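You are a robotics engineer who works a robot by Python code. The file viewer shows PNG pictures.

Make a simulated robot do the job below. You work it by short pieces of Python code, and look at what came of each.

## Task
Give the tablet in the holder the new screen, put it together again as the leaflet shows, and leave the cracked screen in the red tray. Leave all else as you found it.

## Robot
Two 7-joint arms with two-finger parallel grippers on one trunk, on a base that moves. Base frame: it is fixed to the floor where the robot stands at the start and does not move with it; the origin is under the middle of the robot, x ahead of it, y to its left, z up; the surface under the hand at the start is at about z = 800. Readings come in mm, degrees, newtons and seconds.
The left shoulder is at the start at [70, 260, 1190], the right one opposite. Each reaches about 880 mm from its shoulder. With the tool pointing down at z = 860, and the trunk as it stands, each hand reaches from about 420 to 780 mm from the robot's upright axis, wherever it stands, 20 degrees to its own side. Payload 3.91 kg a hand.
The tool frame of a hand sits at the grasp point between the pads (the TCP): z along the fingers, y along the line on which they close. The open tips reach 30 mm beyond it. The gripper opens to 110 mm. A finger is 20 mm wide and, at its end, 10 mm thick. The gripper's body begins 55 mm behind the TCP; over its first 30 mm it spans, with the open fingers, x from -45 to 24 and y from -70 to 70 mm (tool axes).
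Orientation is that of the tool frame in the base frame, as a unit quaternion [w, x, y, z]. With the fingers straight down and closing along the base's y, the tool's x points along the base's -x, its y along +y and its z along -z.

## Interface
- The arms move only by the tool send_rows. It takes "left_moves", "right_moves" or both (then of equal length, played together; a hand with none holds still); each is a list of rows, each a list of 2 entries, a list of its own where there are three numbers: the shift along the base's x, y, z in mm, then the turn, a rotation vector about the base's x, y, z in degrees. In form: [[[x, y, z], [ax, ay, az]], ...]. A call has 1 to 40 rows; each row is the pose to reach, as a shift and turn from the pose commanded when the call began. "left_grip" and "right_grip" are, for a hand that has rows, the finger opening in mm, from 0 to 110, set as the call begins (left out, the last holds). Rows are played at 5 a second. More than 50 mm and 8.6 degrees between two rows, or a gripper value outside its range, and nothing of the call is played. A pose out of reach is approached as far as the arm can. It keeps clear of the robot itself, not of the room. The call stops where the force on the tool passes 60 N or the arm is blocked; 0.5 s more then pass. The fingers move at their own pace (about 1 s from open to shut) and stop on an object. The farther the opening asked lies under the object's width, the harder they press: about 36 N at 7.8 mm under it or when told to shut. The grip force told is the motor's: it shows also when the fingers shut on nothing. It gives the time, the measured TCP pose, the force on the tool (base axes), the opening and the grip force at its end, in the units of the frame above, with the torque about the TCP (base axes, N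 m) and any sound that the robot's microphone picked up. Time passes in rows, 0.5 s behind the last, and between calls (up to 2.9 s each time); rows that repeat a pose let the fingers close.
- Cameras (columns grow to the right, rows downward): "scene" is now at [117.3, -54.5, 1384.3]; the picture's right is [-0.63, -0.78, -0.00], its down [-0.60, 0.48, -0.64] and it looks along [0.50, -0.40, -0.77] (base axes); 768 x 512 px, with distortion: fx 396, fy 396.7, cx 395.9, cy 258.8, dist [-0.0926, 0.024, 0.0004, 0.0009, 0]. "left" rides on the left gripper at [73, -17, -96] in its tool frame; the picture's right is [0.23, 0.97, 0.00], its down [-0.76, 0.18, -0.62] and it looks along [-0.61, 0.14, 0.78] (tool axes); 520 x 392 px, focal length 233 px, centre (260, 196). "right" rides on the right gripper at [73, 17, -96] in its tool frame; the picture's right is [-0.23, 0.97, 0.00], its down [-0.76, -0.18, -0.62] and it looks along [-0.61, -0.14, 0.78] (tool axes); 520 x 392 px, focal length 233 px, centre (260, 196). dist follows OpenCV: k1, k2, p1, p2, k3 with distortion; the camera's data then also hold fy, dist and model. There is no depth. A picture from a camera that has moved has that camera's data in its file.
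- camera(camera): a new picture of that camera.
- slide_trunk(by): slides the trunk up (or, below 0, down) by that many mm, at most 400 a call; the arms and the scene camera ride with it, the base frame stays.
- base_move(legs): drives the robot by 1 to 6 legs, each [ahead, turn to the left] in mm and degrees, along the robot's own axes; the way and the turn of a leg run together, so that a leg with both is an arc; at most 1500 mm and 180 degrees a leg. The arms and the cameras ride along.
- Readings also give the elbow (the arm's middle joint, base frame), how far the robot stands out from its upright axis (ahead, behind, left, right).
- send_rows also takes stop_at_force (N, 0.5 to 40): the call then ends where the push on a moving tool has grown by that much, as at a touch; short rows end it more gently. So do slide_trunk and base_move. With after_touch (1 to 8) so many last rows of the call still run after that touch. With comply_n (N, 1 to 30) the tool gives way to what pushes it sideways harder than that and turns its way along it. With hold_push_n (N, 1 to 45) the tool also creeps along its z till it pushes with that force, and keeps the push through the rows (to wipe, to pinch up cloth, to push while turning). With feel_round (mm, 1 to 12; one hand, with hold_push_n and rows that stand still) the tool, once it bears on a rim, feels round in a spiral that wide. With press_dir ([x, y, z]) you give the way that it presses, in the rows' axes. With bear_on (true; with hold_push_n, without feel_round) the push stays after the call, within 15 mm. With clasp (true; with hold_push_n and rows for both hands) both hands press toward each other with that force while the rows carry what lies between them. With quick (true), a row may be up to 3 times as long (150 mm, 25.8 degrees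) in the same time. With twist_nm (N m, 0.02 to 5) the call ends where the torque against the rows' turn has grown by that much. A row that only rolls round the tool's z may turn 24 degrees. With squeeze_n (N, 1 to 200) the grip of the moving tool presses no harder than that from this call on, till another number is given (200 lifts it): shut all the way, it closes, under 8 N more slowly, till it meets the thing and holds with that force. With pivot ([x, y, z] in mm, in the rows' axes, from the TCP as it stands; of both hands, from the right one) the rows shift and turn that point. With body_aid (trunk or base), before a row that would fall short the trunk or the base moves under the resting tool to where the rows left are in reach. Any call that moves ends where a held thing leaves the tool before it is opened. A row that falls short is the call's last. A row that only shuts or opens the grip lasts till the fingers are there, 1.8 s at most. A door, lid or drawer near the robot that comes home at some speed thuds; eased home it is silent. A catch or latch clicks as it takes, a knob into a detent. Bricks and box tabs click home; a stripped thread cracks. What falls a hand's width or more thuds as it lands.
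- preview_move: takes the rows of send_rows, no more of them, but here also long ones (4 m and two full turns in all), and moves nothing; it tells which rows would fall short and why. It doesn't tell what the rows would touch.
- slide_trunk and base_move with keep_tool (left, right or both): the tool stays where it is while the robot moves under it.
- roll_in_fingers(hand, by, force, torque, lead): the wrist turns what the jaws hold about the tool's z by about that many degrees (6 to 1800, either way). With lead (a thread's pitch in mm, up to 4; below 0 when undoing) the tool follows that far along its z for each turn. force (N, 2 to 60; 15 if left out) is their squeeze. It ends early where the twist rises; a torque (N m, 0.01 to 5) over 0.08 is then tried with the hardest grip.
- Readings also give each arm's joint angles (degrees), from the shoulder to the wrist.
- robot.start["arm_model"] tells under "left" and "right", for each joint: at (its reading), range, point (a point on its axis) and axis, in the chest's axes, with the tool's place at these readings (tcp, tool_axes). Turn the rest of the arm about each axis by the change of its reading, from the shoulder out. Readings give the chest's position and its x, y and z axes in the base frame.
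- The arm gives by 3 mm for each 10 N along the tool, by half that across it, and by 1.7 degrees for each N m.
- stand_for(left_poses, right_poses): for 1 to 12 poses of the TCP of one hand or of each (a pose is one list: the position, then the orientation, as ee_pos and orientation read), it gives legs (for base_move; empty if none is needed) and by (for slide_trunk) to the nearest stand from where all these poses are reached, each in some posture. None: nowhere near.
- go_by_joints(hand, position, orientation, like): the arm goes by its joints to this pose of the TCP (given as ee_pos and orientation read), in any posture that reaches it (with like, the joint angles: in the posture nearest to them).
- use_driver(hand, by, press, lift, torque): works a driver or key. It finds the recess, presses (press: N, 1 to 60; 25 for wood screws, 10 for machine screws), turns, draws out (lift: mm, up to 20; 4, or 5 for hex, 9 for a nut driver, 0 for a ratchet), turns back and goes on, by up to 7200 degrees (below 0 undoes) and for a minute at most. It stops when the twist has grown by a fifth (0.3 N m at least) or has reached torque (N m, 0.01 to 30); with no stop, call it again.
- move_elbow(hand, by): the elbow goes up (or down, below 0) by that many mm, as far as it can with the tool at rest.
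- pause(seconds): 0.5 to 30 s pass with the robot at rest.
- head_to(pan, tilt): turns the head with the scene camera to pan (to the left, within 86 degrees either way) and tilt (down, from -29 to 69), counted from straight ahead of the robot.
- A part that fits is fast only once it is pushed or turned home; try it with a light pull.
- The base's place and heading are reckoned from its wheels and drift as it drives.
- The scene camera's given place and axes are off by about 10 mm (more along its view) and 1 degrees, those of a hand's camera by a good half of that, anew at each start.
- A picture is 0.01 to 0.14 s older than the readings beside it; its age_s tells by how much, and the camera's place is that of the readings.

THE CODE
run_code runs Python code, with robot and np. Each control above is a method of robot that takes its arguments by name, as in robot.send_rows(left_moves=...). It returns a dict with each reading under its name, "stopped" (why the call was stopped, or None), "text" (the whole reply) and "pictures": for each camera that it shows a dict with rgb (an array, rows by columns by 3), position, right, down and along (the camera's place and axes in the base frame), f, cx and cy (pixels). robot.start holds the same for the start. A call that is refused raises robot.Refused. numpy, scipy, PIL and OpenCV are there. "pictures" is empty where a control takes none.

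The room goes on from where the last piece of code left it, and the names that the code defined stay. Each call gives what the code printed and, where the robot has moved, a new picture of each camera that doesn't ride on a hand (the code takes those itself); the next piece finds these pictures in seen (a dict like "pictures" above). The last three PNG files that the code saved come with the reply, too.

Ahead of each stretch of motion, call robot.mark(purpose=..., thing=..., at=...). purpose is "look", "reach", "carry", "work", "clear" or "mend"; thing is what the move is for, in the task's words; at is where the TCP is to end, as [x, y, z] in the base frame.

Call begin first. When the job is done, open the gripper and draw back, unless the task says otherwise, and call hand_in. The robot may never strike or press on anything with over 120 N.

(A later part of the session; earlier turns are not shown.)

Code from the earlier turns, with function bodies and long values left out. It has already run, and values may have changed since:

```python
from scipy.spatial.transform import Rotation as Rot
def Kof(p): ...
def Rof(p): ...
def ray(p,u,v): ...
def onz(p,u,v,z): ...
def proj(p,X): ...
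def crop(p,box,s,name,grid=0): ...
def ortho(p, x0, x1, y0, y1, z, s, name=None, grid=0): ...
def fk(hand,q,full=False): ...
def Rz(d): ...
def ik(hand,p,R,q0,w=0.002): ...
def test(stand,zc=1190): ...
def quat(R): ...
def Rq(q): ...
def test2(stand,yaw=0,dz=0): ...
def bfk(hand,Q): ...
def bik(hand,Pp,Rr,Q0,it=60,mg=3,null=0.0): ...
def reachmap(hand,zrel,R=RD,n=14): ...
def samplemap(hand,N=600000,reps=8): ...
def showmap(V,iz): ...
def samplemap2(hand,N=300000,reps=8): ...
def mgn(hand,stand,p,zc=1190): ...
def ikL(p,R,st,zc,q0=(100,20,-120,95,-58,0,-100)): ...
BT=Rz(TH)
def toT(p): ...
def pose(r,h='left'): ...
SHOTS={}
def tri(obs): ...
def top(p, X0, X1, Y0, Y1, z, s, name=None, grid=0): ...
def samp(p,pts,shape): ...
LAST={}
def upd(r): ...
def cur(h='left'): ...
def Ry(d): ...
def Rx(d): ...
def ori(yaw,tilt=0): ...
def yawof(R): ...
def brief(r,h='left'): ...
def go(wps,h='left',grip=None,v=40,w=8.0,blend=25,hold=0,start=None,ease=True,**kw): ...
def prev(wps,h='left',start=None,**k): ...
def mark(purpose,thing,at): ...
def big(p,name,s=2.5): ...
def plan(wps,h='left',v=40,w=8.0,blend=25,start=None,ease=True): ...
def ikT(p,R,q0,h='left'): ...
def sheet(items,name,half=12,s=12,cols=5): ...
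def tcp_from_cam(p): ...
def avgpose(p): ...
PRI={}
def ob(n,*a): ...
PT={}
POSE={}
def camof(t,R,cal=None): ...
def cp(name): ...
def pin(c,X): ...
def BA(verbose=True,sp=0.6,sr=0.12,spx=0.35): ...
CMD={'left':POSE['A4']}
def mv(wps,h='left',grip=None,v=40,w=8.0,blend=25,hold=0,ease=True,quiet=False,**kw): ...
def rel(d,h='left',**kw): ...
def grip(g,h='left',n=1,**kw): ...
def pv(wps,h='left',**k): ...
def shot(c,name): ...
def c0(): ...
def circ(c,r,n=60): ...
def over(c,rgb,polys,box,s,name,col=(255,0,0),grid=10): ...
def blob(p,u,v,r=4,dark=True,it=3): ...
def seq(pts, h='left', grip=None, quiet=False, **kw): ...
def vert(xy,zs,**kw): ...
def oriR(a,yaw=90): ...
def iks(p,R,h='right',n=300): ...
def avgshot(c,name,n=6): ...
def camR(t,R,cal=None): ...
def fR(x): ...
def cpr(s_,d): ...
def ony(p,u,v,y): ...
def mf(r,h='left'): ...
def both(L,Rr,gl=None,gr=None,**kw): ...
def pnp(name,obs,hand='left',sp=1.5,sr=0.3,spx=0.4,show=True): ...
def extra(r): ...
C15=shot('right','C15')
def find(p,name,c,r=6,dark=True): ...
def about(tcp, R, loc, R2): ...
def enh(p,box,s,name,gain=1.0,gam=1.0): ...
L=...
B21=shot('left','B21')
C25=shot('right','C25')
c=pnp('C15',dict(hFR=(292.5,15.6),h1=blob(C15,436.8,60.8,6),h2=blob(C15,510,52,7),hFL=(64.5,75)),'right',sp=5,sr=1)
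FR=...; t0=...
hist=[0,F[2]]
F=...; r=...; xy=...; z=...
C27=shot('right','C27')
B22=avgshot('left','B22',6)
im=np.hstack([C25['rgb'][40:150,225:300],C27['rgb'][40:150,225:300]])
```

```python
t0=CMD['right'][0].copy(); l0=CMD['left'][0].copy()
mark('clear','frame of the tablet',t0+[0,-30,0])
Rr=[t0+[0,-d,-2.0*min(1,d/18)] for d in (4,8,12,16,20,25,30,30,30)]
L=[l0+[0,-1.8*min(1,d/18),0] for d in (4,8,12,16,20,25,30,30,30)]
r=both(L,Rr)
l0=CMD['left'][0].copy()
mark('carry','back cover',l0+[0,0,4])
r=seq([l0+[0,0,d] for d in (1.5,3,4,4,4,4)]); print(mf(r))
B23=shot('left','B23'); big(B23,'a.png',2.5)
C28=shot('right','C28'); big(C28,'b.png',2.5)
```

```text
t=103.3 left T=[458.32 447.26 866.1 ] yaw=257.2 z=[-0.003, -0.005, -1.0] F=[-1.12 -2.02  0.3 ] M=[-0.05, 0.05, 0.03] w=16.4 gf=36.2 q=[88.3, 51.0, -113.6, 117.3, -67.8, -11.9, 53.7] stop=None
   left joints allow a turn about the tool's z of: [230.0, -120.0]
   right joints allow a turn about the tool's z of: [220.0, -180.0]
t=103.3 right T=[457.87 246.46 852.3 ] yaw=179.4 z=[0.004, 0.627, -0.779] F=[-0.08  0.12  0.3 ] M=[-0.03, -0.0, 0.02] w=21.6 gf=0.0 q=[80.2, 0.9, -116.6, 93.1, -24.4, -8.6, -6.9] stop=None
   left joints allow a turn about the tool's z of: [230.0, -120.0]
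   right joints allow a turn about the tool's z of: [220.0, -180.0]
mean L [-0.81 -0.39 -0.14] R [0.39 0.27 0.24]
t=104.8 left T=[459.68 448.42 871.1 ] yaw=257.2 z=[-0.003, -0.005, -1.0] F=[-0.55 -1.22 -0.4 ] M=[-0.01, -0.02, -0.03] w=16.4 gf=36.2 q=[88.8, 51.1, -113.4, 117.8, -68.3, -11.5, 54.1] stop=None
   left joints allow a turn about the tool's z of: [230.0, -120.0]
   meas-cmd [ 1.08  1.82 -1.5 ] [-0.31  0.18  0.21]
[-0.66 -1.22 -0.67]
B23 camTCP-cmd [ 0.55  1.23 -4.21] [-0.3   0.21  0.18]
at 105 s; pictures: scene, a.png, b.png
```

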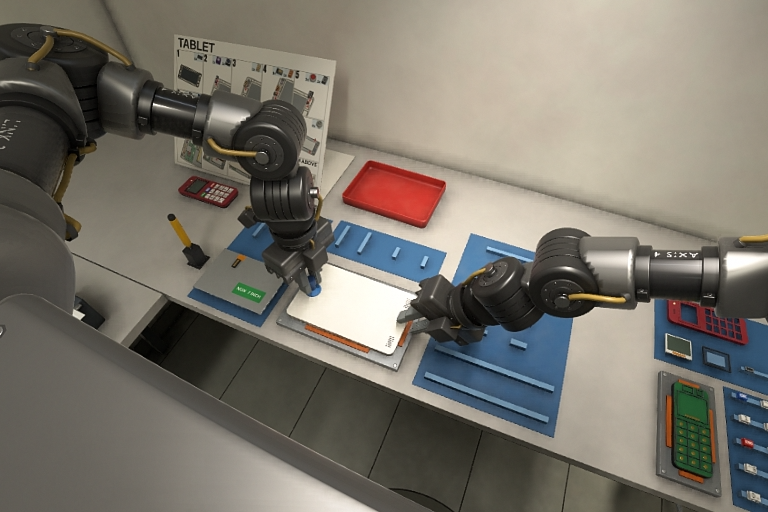

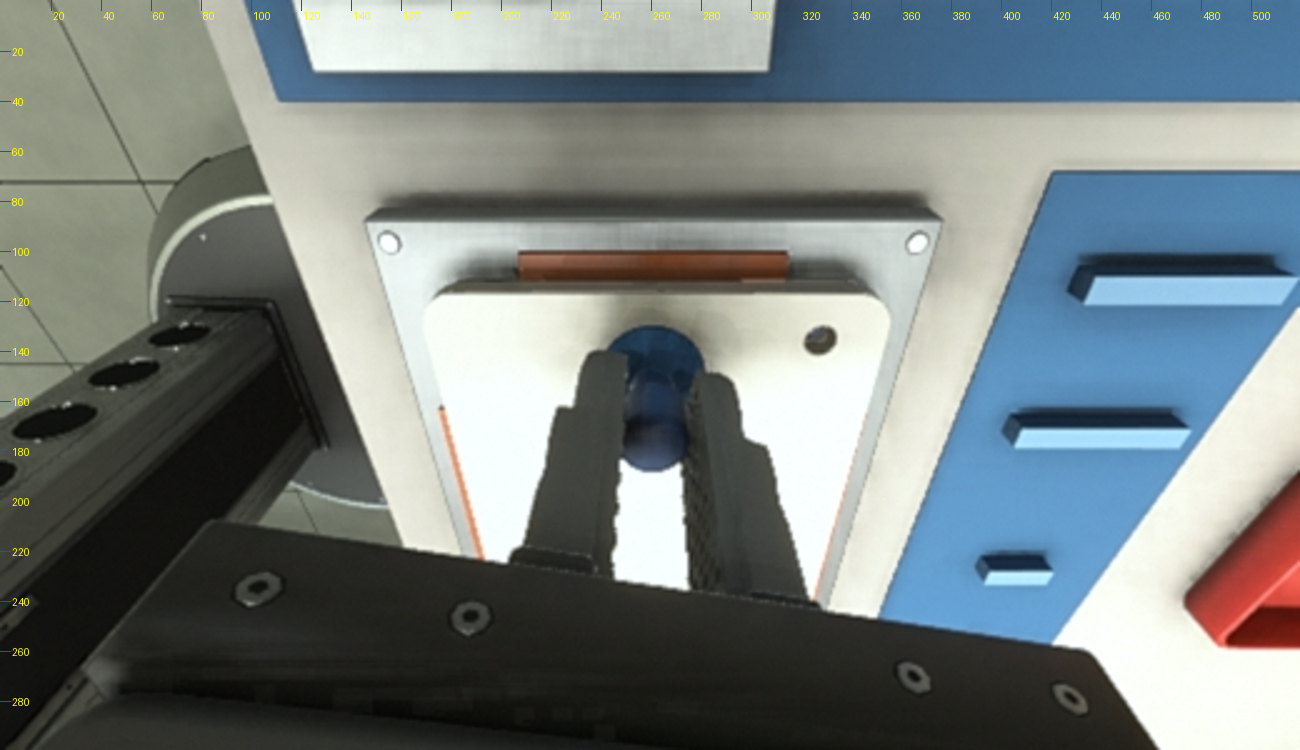

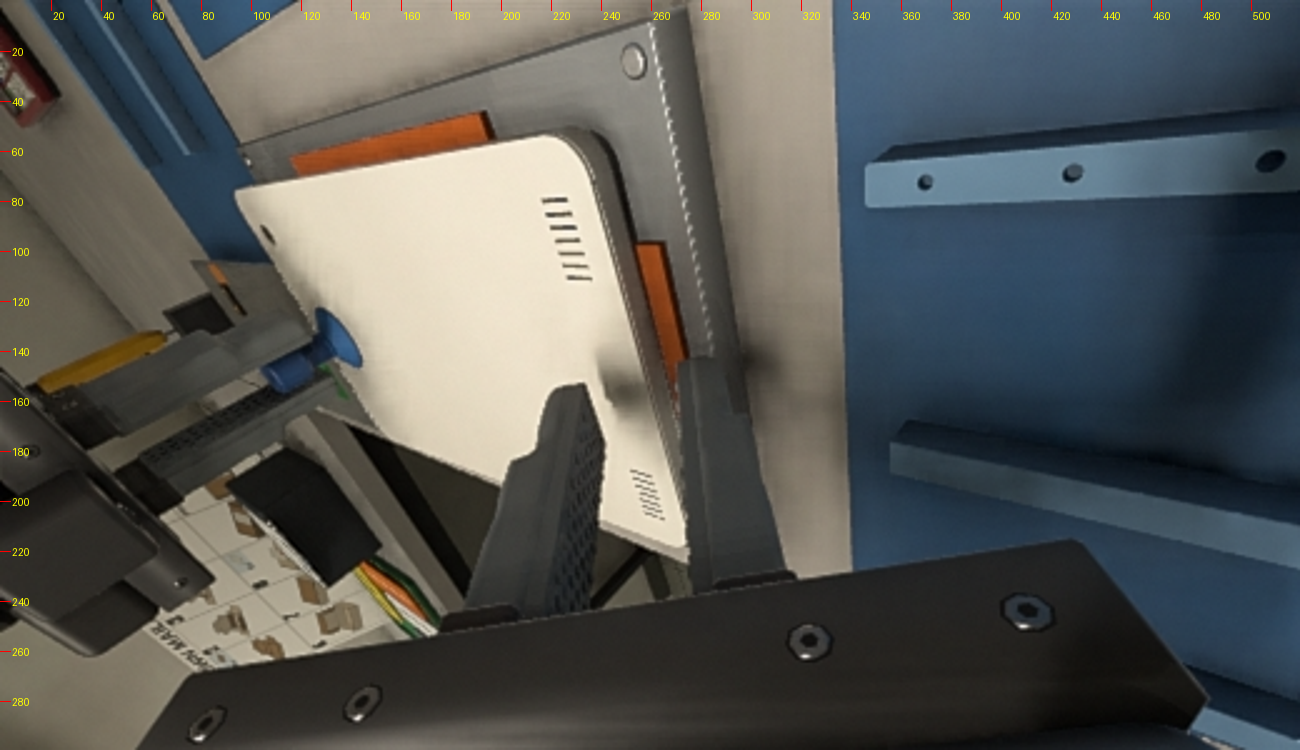

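```python
def mv2(L,Rr,gl=None,gr=None,dl=0,dr=0,v=40,w=8.0,blend=25,vr=None,check=True,**kw):
    a={}; rows={}
    for h,wps,d,vv in (('left',L,dl,v),('right',Rr,dr,vr or v)):
        rows[h]=[[[0.,0,0],[0.,0,0]]]*d+plan(wps,h,vv,w,blend,CMD[h])
    n=max(map(len,rows.values()))
    for h in rows: a[h+'_moves']=rows[h]+[rows[h][-1]]*(n-len(rows[h]))
    if check:
        t=robot.preview_move(**a)['text']
        if 'every row is in reach' not in t: print('NOT MOVED:',t); return None
    if gl is not None: a['left_grip']=gl
    if gr is not None: a['right_grip']=gr
    r=upd(robot.send_rows(**a,**kw))
    for h,wps in (('left',L),('right',Rr)):
        Rl=CMD[h][1]
        for w_ in wps:
            if len(w_)>1 and w_[1] is not None: Rl=w_[1]
        CMD[h]=(pose(r,h)[0] if r['stopped'] else np.array(wps[-1][0],float),Rl)
    brief(r,'left'); brief(r,'right'); return r
l0=CMD['left'][0].copy()
RPARK=((500,-150,960),oriR(28,180))
mark('carry','back cover',(417.3,186,890))
r=mv2([(l0+[0,0,12],),(l0+[0,-5,32],),((430,260,900),),((417.3,186,885),)],[((462,215,870),),((480,100,930),),RPARK],dl=4,v=30,vr=45,blend=15)
B24=shot('left','B24'); big(B24,'a.png',2.5)
S6=avgshot('scene','S6'); crop(S6,(270,250,440,385),9,'b.png')
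```

```text
t=109.0 left T=[418.44 185.91 885.1 ] yaw=257.2 z=[-0.003, -0.003, -1.0] F=[ 0.26 -0.76 -0.3 ] M=[0.0, 0.0, -0.01] w=16.4 gf=35.7 q=[88.6, 8.8, -110.8, 116.4, -71.4, -10.3, 95.7] stop=None
   left joints allow a turn about the tool's z of: [270.0, -70.0]
   right joints allow a turn about the tool's z of: [210.0, -140.0]
t=109.0 right T=[ 499.12 -150.82  960.4 ] yaw=180.2 z=[-0.002, 0.47, -0.882] F=[-0.24  0.35  0.5 ] M=[-0.02, 0.0, 0.01] w=21.6 gf=0.1 q=[104.0, 49.5, -124.1, 109.7, -41.5, 16.5, -31.3] stop=None
   left joints allow a turn about the tool's z of: [270.0, -70.0]
   right joints allow a turn about the tool's z of: [210.0, -140.0]
B24 camTCP-cmd [ 1.07 -0.34 -2.13] [-0.13  0.08  0.19]
at 109 s; pictures: scene, a.png, b.png
```

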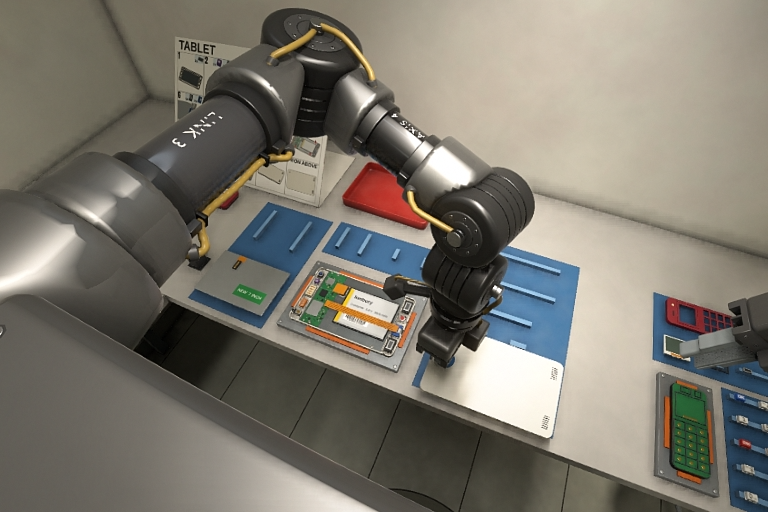

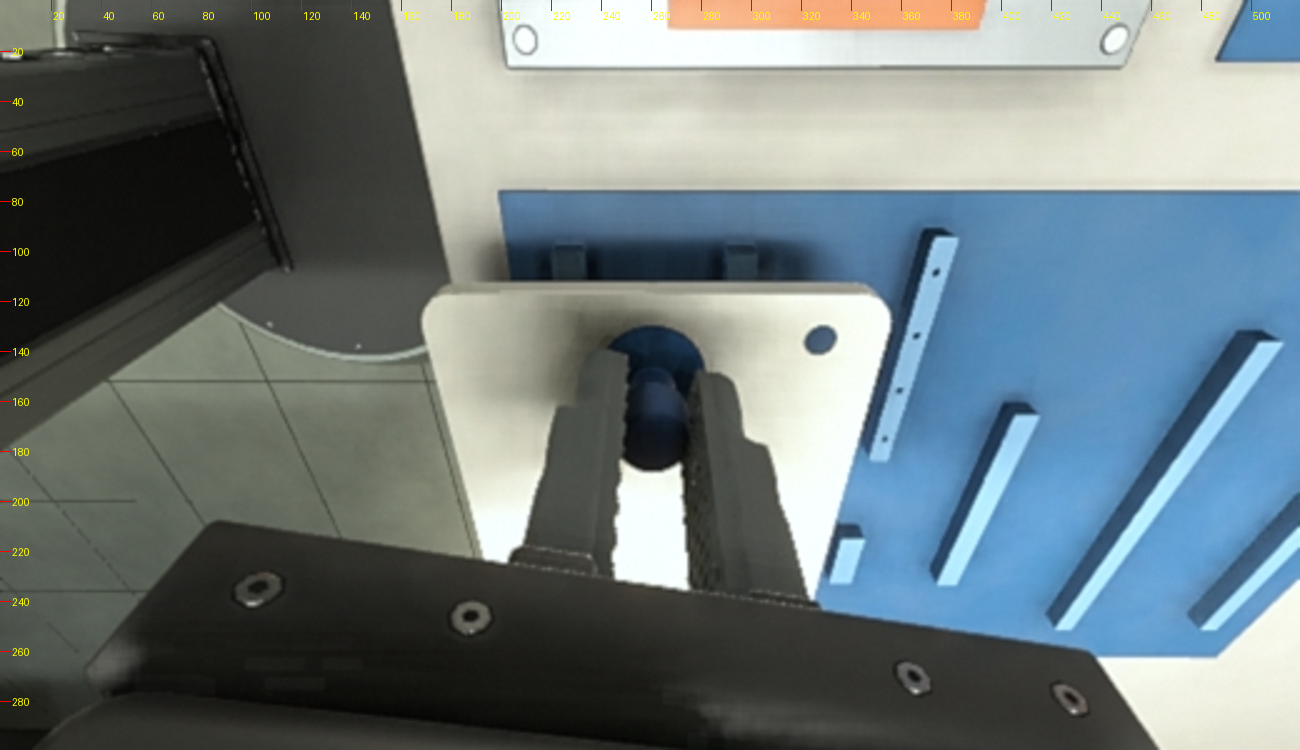

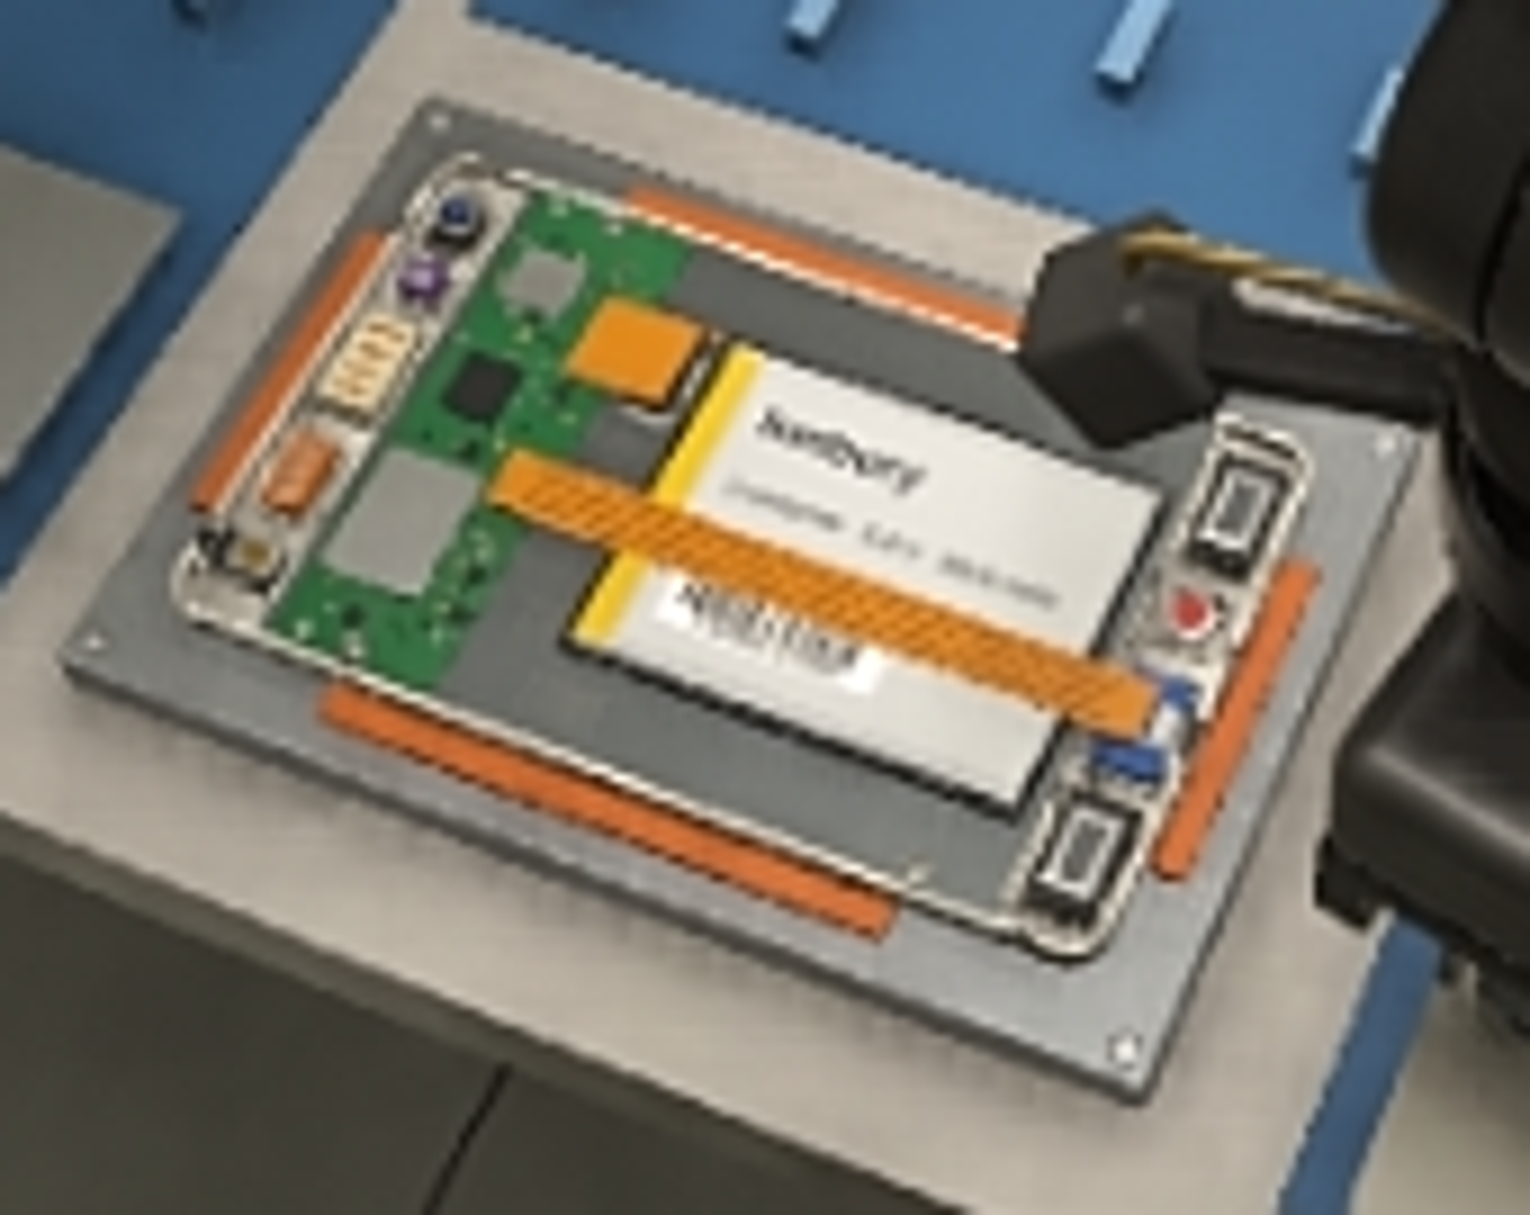

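```python
hs=[blob(B24,*uv,3) for uv in ((374,108.2),(366.2,133.6),(359.3,155.6),(353.3,175))]
sheet([(B24,445.2,15.7),(B24,209.8,16),(B24,199,75.8),(B24,222,98.8),(B24,233,98.8),(B24,290.5,98.8),(B24,302,98.8),(B24,486,262),(B24,485.5,24),(B24,*hs[0])],'a.png')
ob('hFR',('B24',445.2,15.7)); ob('hNR',('B24',209.8,16.0)); ob('bmNL',('B24',198.9,75.7))
for n,uv in zip(('h1','h2','h3','h4'),hs): ob(n,('B24',*uv)); PRI[n]='rail'
ob('hNL',('B21',153.6,98.3)); ob('hFL',('B21',369.2,98.1)); ob('smNR',('B21',108,41))
BA(1,sp=1.0,sr=0.15)
for s_ in ('B21','B24'): print(s_,POSE[s_][0]-SHOTS[s_]['cmd'][0],np.degrees(Rot.from_matrix(POSE[s_][1]@SHOTS[s_]['cmd'][1].T).as_rotvec()))
for n in ('h1','h2','h3','h4','hFR','hNR','hFL','hNL'): print(n,PT[n])
top(cp('B24'),340,740,-20,280,810.2,3.4,'b.png',20)
top(S6,340,560,-20,260,840,4,'c.png',20)
```

```text
dc [ 2.28 -0.45 -7.05] +- [0.47 0.31 0.73] dr [ 0.83  0.51 -0.47] +- [0.12 0.1  0.1 ] tip [ 9.56 29.81  0.91] z {'hold': np.float64(811.33), 'mat': np.float64(800.31), 'rail': np.float64(810.77), 'stop': np.float64(813.01)}
B21 [-0.51 -0.79  0.67] [ 0.1  -0.25  0.22]
B24 [ 0.77  0.18 -1.19] [-0.15  0.14  0.19]
h1 [502.25 202.46 810.78]
h2 [502.1  182.39 810.77]
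h3 [501.97 162.46 810.77]
h4 [502.01 142.39 810.77]
hFR [527.54 257.2  811.33]
hNR [387.65 257.93 811.34]
hFL [528.81 477.3  811.32]
hNL [388.56 478.12 811.33]
at 109 s; pictures: a.png, b.png, c.png
```

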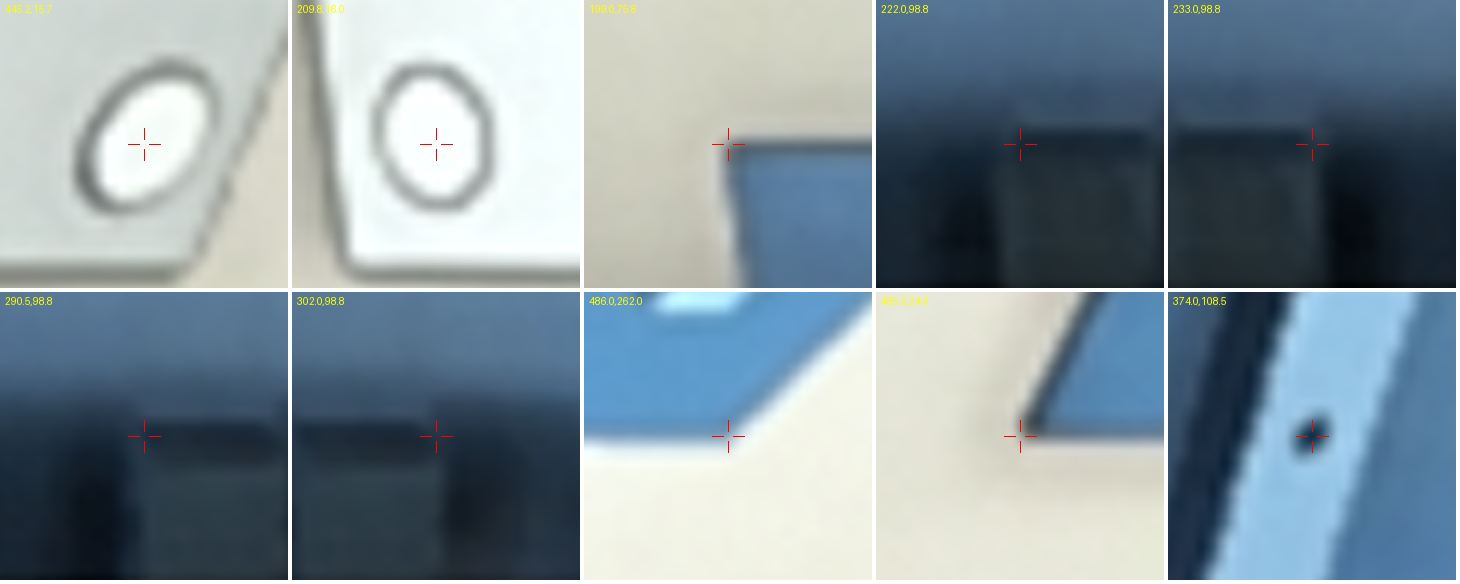

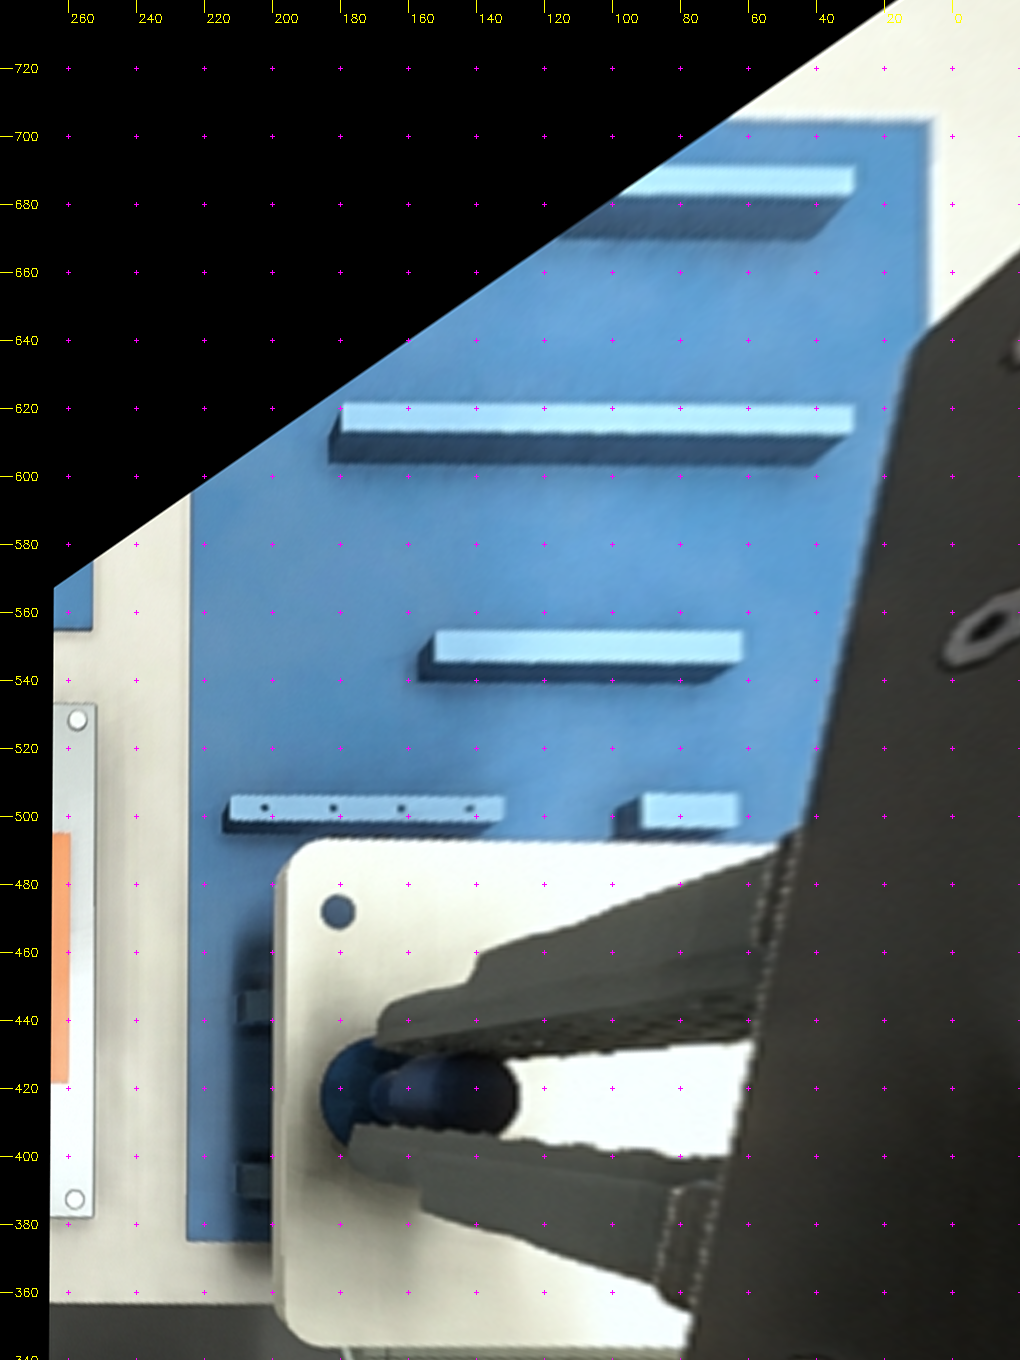

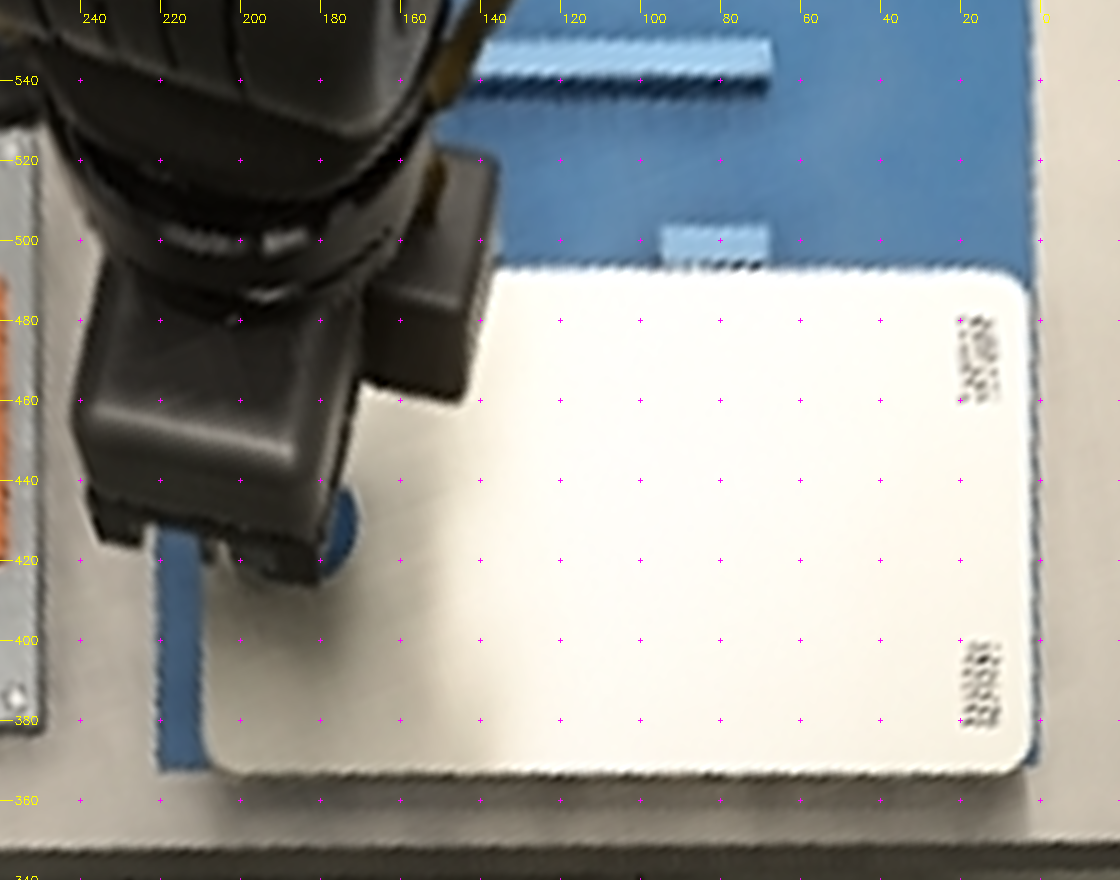

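```python
c=cp('B24'); print('rail end',onz(c,227.5,101,810.6),onz(c,296,101,810.6))
zt=c['tcp'][2]-43.8; print('cover edge',onz(c,260,116.3,zt),onz(c,260,112.2,zt-6.7),'sides',onz(c,169.5,130,zt),onz(c,356.3,130,zt))
CUPZ=np.array([0,0,44.5])
def cupM(r):
    p,R=CMD['left']; F=BT.T@np.array(r['left_ft_force']); M=BT.T@np.array(r['left_ft_torque']); return M-np.cross(R@CUPZ/1000,F)
xy=(417.0,186.0)
mark('carry','back cover',(*xy,862))
r=vert(xy,[878,871,866,863.5,862.2,862.2,862.2]); print(mf(r),cupM(r))
B25=shot('left','B25'); big(B25,'a.png',2.5)
```

```text
rail end [393.46 208.4  810.6 ] [443.67 208.15 810.6 ]
cover edge [417.37 208.08 840.01] [417.35 208.27 833.31] sides [357.37 199.17 840.01] [480.9  198.63 840.01]
t=110.9 left T=[418.58 184.05 861.8 ] yaw=257.2 z=[-0.003, -0.003, -1.0] F=[-0.29 -1.47  1.2 ] M=[0.03, 0.0, 0.01] w=16.4 gf=35.6 q=[86.1, 8.2, -113.1, 113.7, -69.4, -12.8, 93.5] stop=None
   left joints allow a turn about the tool's z of: [270.0, -80.0]
   meas-cmd [ 1.58 -1.95 -0.4 ] [-0.2   0.16  0.21]
[-0.39 -0.29  0.57] [ 0.1  -0.01  0.01]
B25 camTCP-cmd [ 2.1  -1.74 -1.82] [-0.14  0.18  0.22]
at 111 s; pictures: scene, a.png
```

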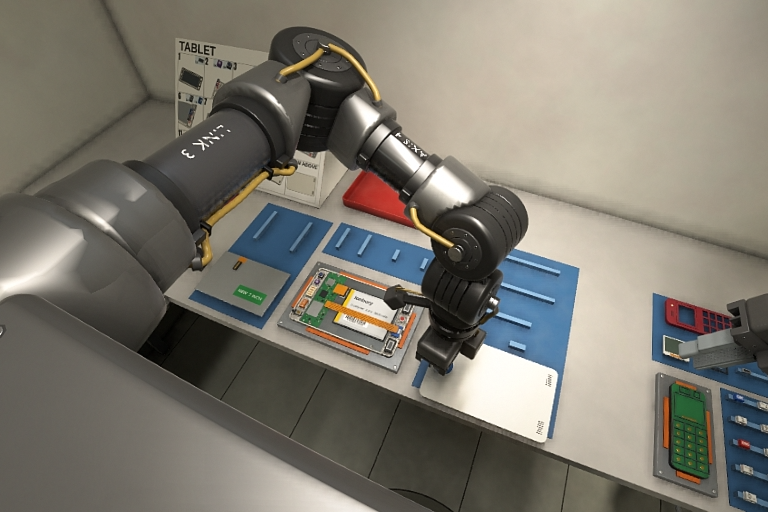

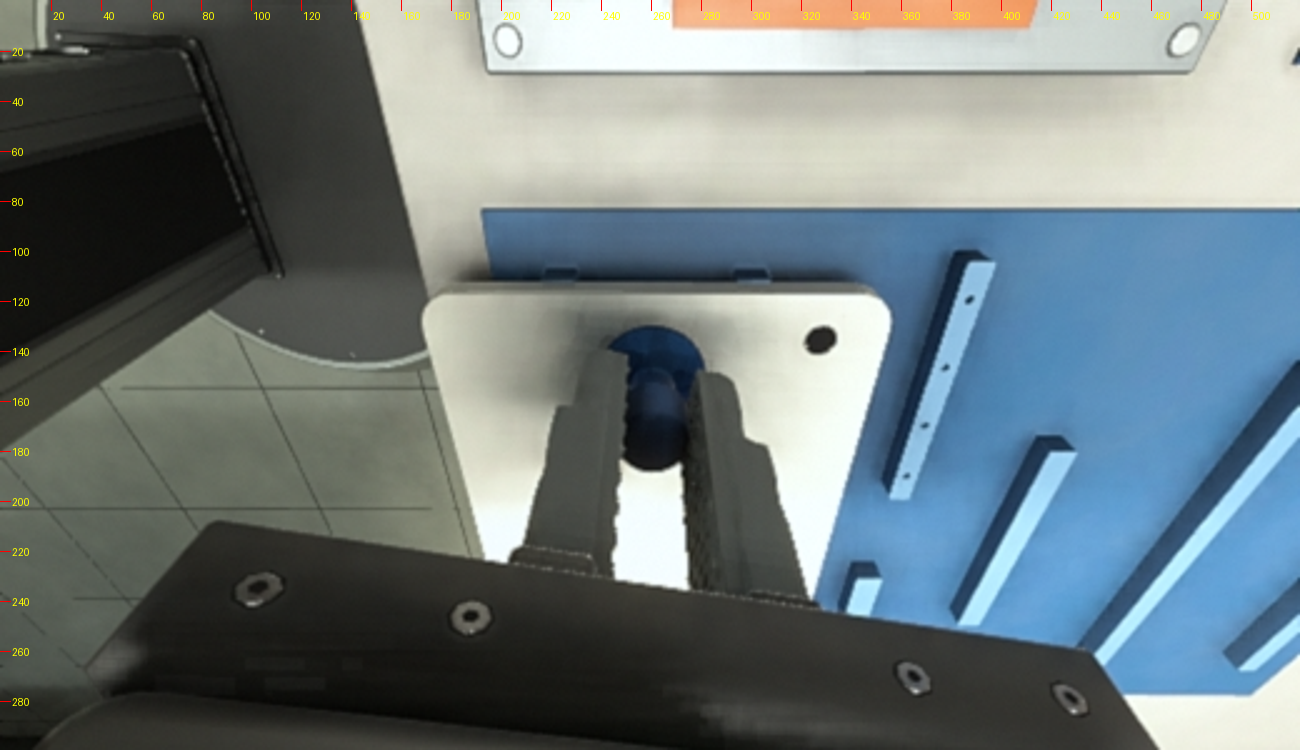

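```python
print(CMD, CUPZ)
p=shot('left','B26'); big(p,'a.png',2)
p=shot('scene','S7'); big(p,'b.png',2)
```

```text
{'left': (array([417. , 186. , 862.2]), array([[ 0.22,  0.97,  0.  ],
       [ 0.97, -0.22,  0.  ],
       [ 0.  ,  0.  , -1.  ]])), 'right': (array([ 500., -150.,  960.]), array([[ 1.  , -0.  ,  0.  ],
       [-0.  , -0.88,  0.47],
       [-0.  , -0.47, -0.88]]))} [ 0.   0.  44.5]
B26 camTCP-cmd [ 2.1  -1.74 -1.82] [-0.14  0.18  0.22]
at 111 s; pictures: a.png, b.png
```

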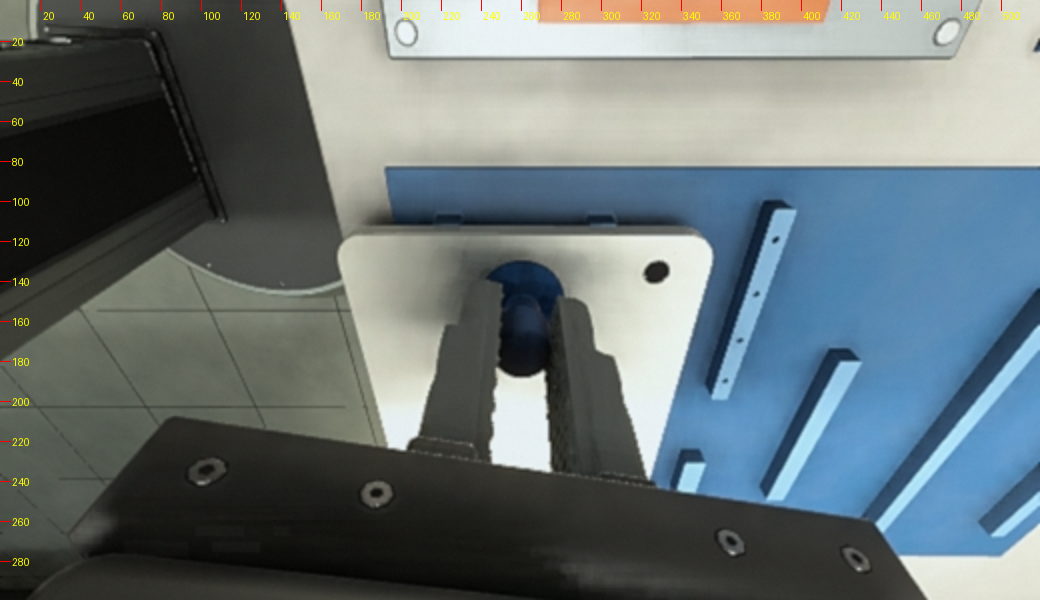

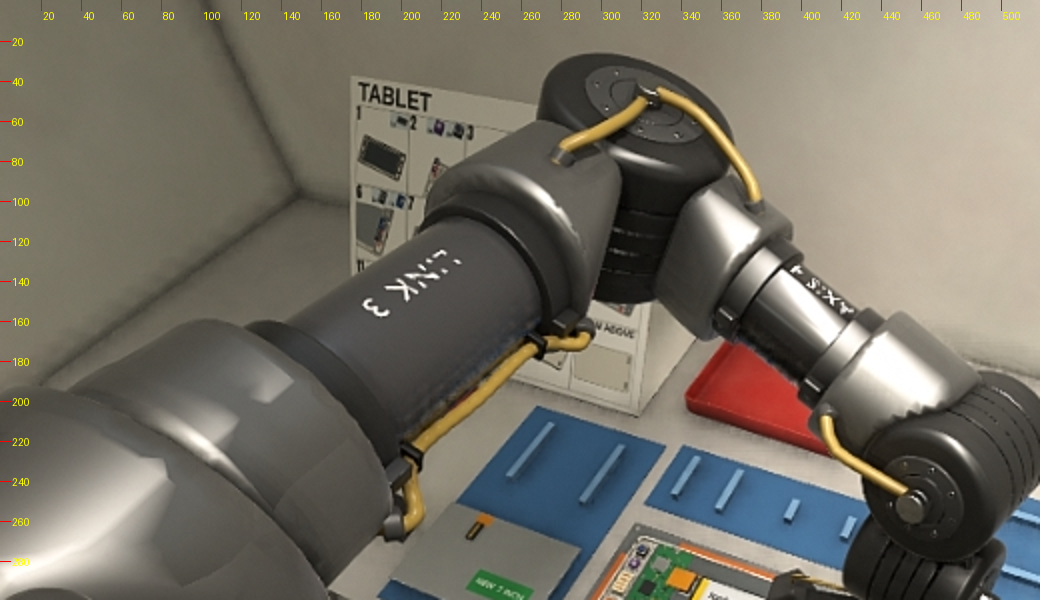

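```python
p0,R0c=CMD['left']; p0=p0.copy()
PIV=p0+np.array([0,-12,-44.5])
def tiltpose(th,dz=0):
    Q=Rx(th); return (PIV+Q@(p0-PIV)+np.array([0,0,dz]),Q@R0c)
print(cupM(LAST))
mark('work','suction cup',tiltpose(4)[0])
r=seq([tiltpose(t) for t in (1,2,3,4)])
print(cupM(r))
p=shot('left','B27'); big(p,'a.png',2)
```

```text
[ 0.1  -0.01  0.01]
t=112.2 left T=[416.48 181.71 862.3 ] yaw=257.2 z=[-0.003, 0.064, -0.998] F=[0.2  0.47 1.  ] M=[-0.09, 0.02, 0.01] w=16.4 gf=36.5 q=[87.7, 4.2, -115.2, 111.9, -70.6, -10.0, 96.1] stop=None
   left joints allow a turn about the tool's z of: [270.0, -70.0]
   meas-cmd [-0.52 -1.15 -0.63] [-0.33  0.14  0.21]
[-0.11  0.03  0.01]
B27 camTCP-cmd [-0.48 -0.49 -1.68] [-0.29  0.17  0.19]
at 112 s; pictures: scene, a.png
```

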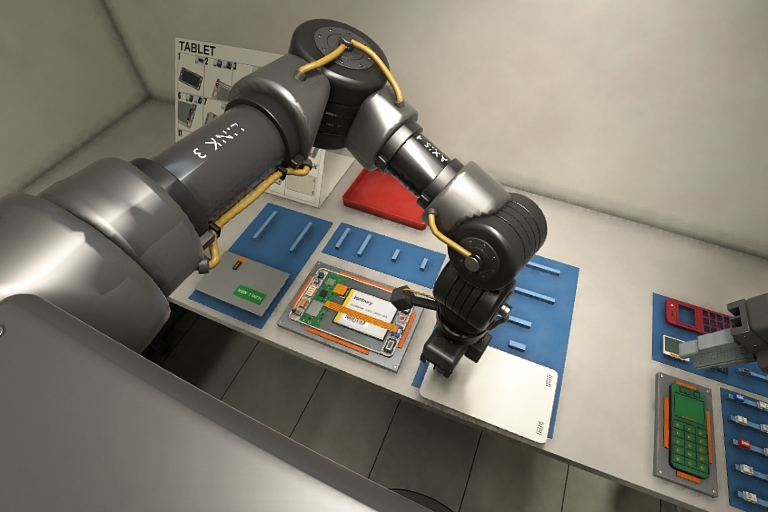

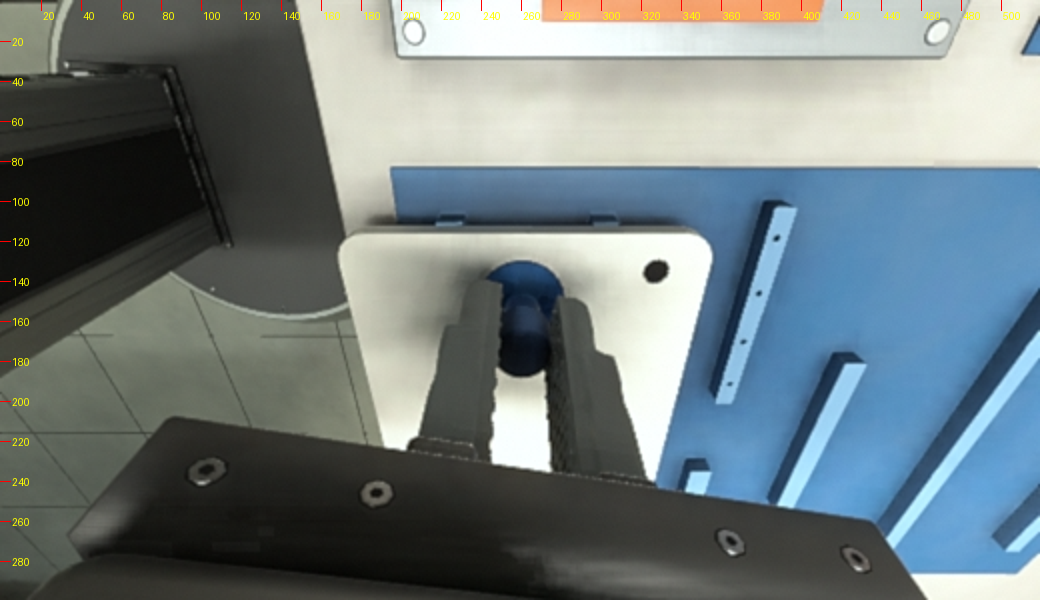

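```python
mark('work','suction cup',tiltpose(8)[0])
r=seq([tiltpose(t) for t in (5,6,7,8)])
print(cupM(r))
p=shot('left','B28'); crop(p,(160,90,380,250),4,'a.png')
```

```text
t=113.5 left T=[417.66 177.91 863.  ] yaw=257.1 z=[-0.001, 0.137, -0.991] F=[ 0.29 -0.06  1.1 ] M=[-0.15, -0.01, -0.03] w=16.4 gf=36.3 q=[89.4, -0.7, -119.6, 108.6, -69.3, -6.8, 97.7] stop=None
   left joints allow a turn about the tool's z of: [280.0, -70.0]
   meas-cmd [ 0.66 -1.78 -0.44] [-0.13  0.05  0.21]
[-0.16  0.   -0.03]
B28 camTCP-cmd [ 1.48 -2.3  -2.52] [-0.11  0.12  0.21]
at 114 s; pictures: scene, a.png
```

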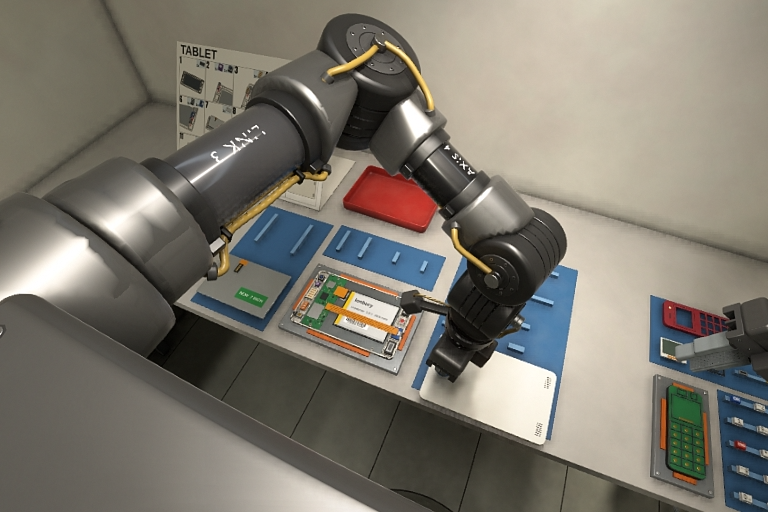

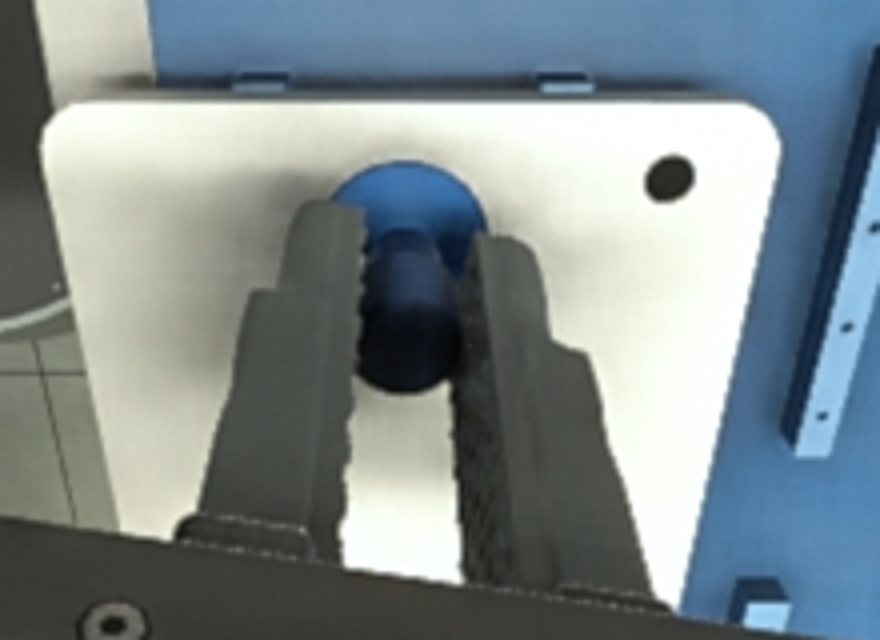

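```python
from PIL import Image
ims=[]
for n in ('B26','B27','B28'):
    enh(SHOTS[n],(225,95,305,205),5,'t.png',1.0,0.6); ims.append(Image.open('t.png').copy())
W=sum(i.width for i in ims); o=Image.new('RGB',(W,ims[0].height)); x=0
for i in ims: o.paste(i,(x,0)); x+=i.width
o.save('a.png'); import os; os.remove('t.png')
```

```text
at 114 s; pictures: a.png
```

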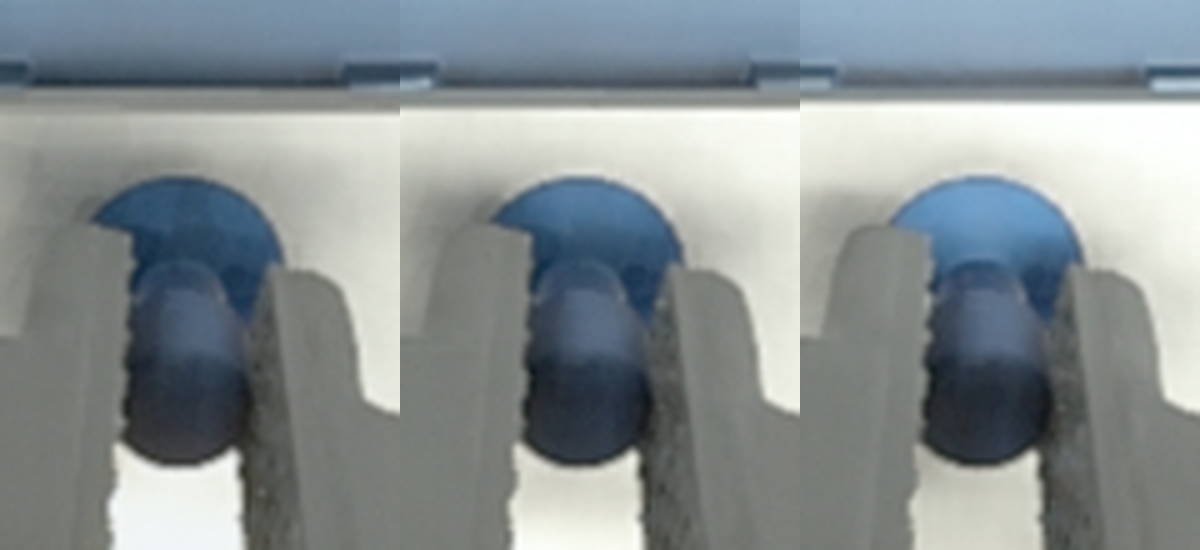

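```python
mark('work','suction cup',tiltpose(14)[0])
r=seq([tiltpose(t) for t in (9.5,11,12.5,14)])
print(cupM(r))
p=shot('left','B29'); crop(p,(160,90,380,250),4,'a.png')
```

```text
t=114.7 left T=[417.66 175.36 862.3 ] yaw=256.7 z=[-0.003, 0.234, -0.972] F=[0.41 1.04 0.9 ] M=[-0.14, -0.0, -0.01] w=16.4 gf=36.3 q=[89.4, -5.4, -120.4, 104.5, -73.2, -2.8, 98.7] stop=None
   left joints allow a turn about the tool's z of: [280.0, -70.0]
   meas-cmd [ 0.66  0.48 -1.48] [-0.46  0.13  0.1 ]
[-0.2   0.02 -0.01]
B29 camTCP-cmd [ 0.42 -0.5  -2.58] [-0.55  0.21  0.24]
at 115 s; pictures: scene, a.png
```

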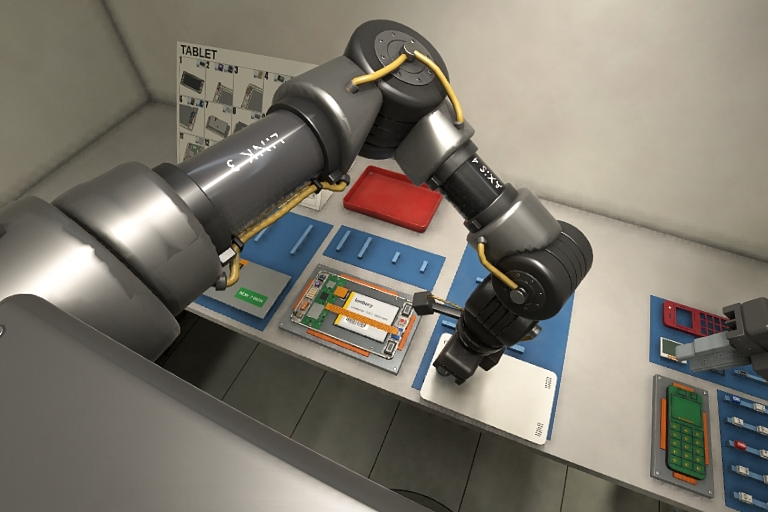

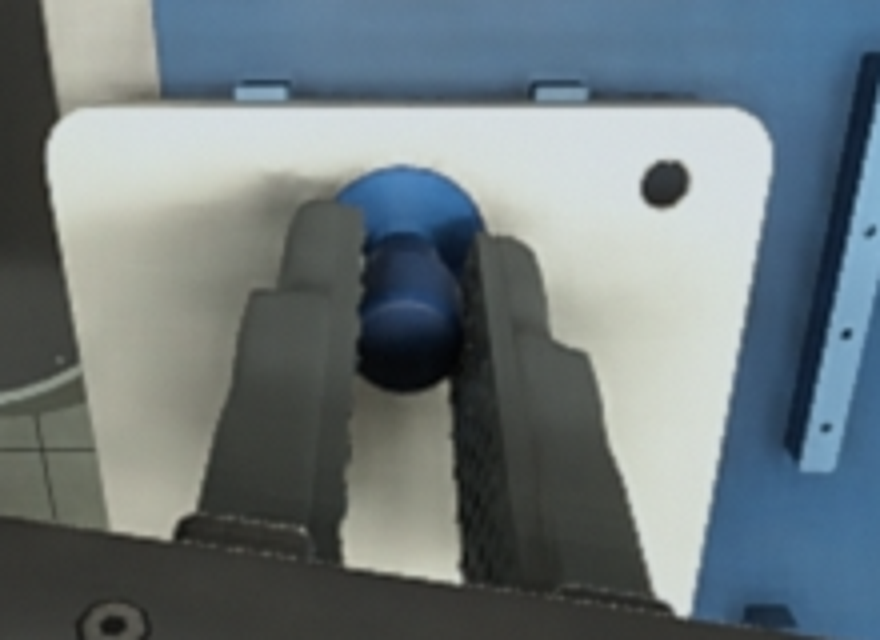

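```python
def hcat(files,out):
    ims=[Image.open(f).copy() for f in files]; o=Image.new('RGB',(sum(i.width for i in ims),max(i.height for i in ims))); x=0
    for i in ims: o.paste(i,(x,0)); x+=i.width
    for f in files: os.remove(f)
    o.save(out)
def rrect(x0,x1,y0,y1,z): return np.array([[x0,y0,z],[x1,y0,z],[x1,y1,z],[x0,y1,z],[x0,y0,z]],float)
def dens(P_,n=30): return np.concatenate([np.linspace(a,b,n) for a,b in zip(P_[:-1],P_[1:])])
for n,f in (('B26','t1.png'),('B29','t2.png')):
    t,R=SHOTS[n]['cmd']; t=t+np.array([0.3,0,-1.3]); c=camof(t,R)
    fl=t+circ([-0.7,0,44.0],15)@R.T; kn=t+circ([-0.7,0,8],8.5)@R.T
    over(c,SHOTS[n]['rgb'],[fl,kn,dens(rrect(357.3,480.8,100,207.5,816.9)),[PT['h1']],[PT['h2']],[PT['h3']],[PT['h4']]],(160,90,400,240),3.2,f)
hcat(['t1.png','t2.png'],'a.png')
```

```text
at 115 s; pictures: a.png
```

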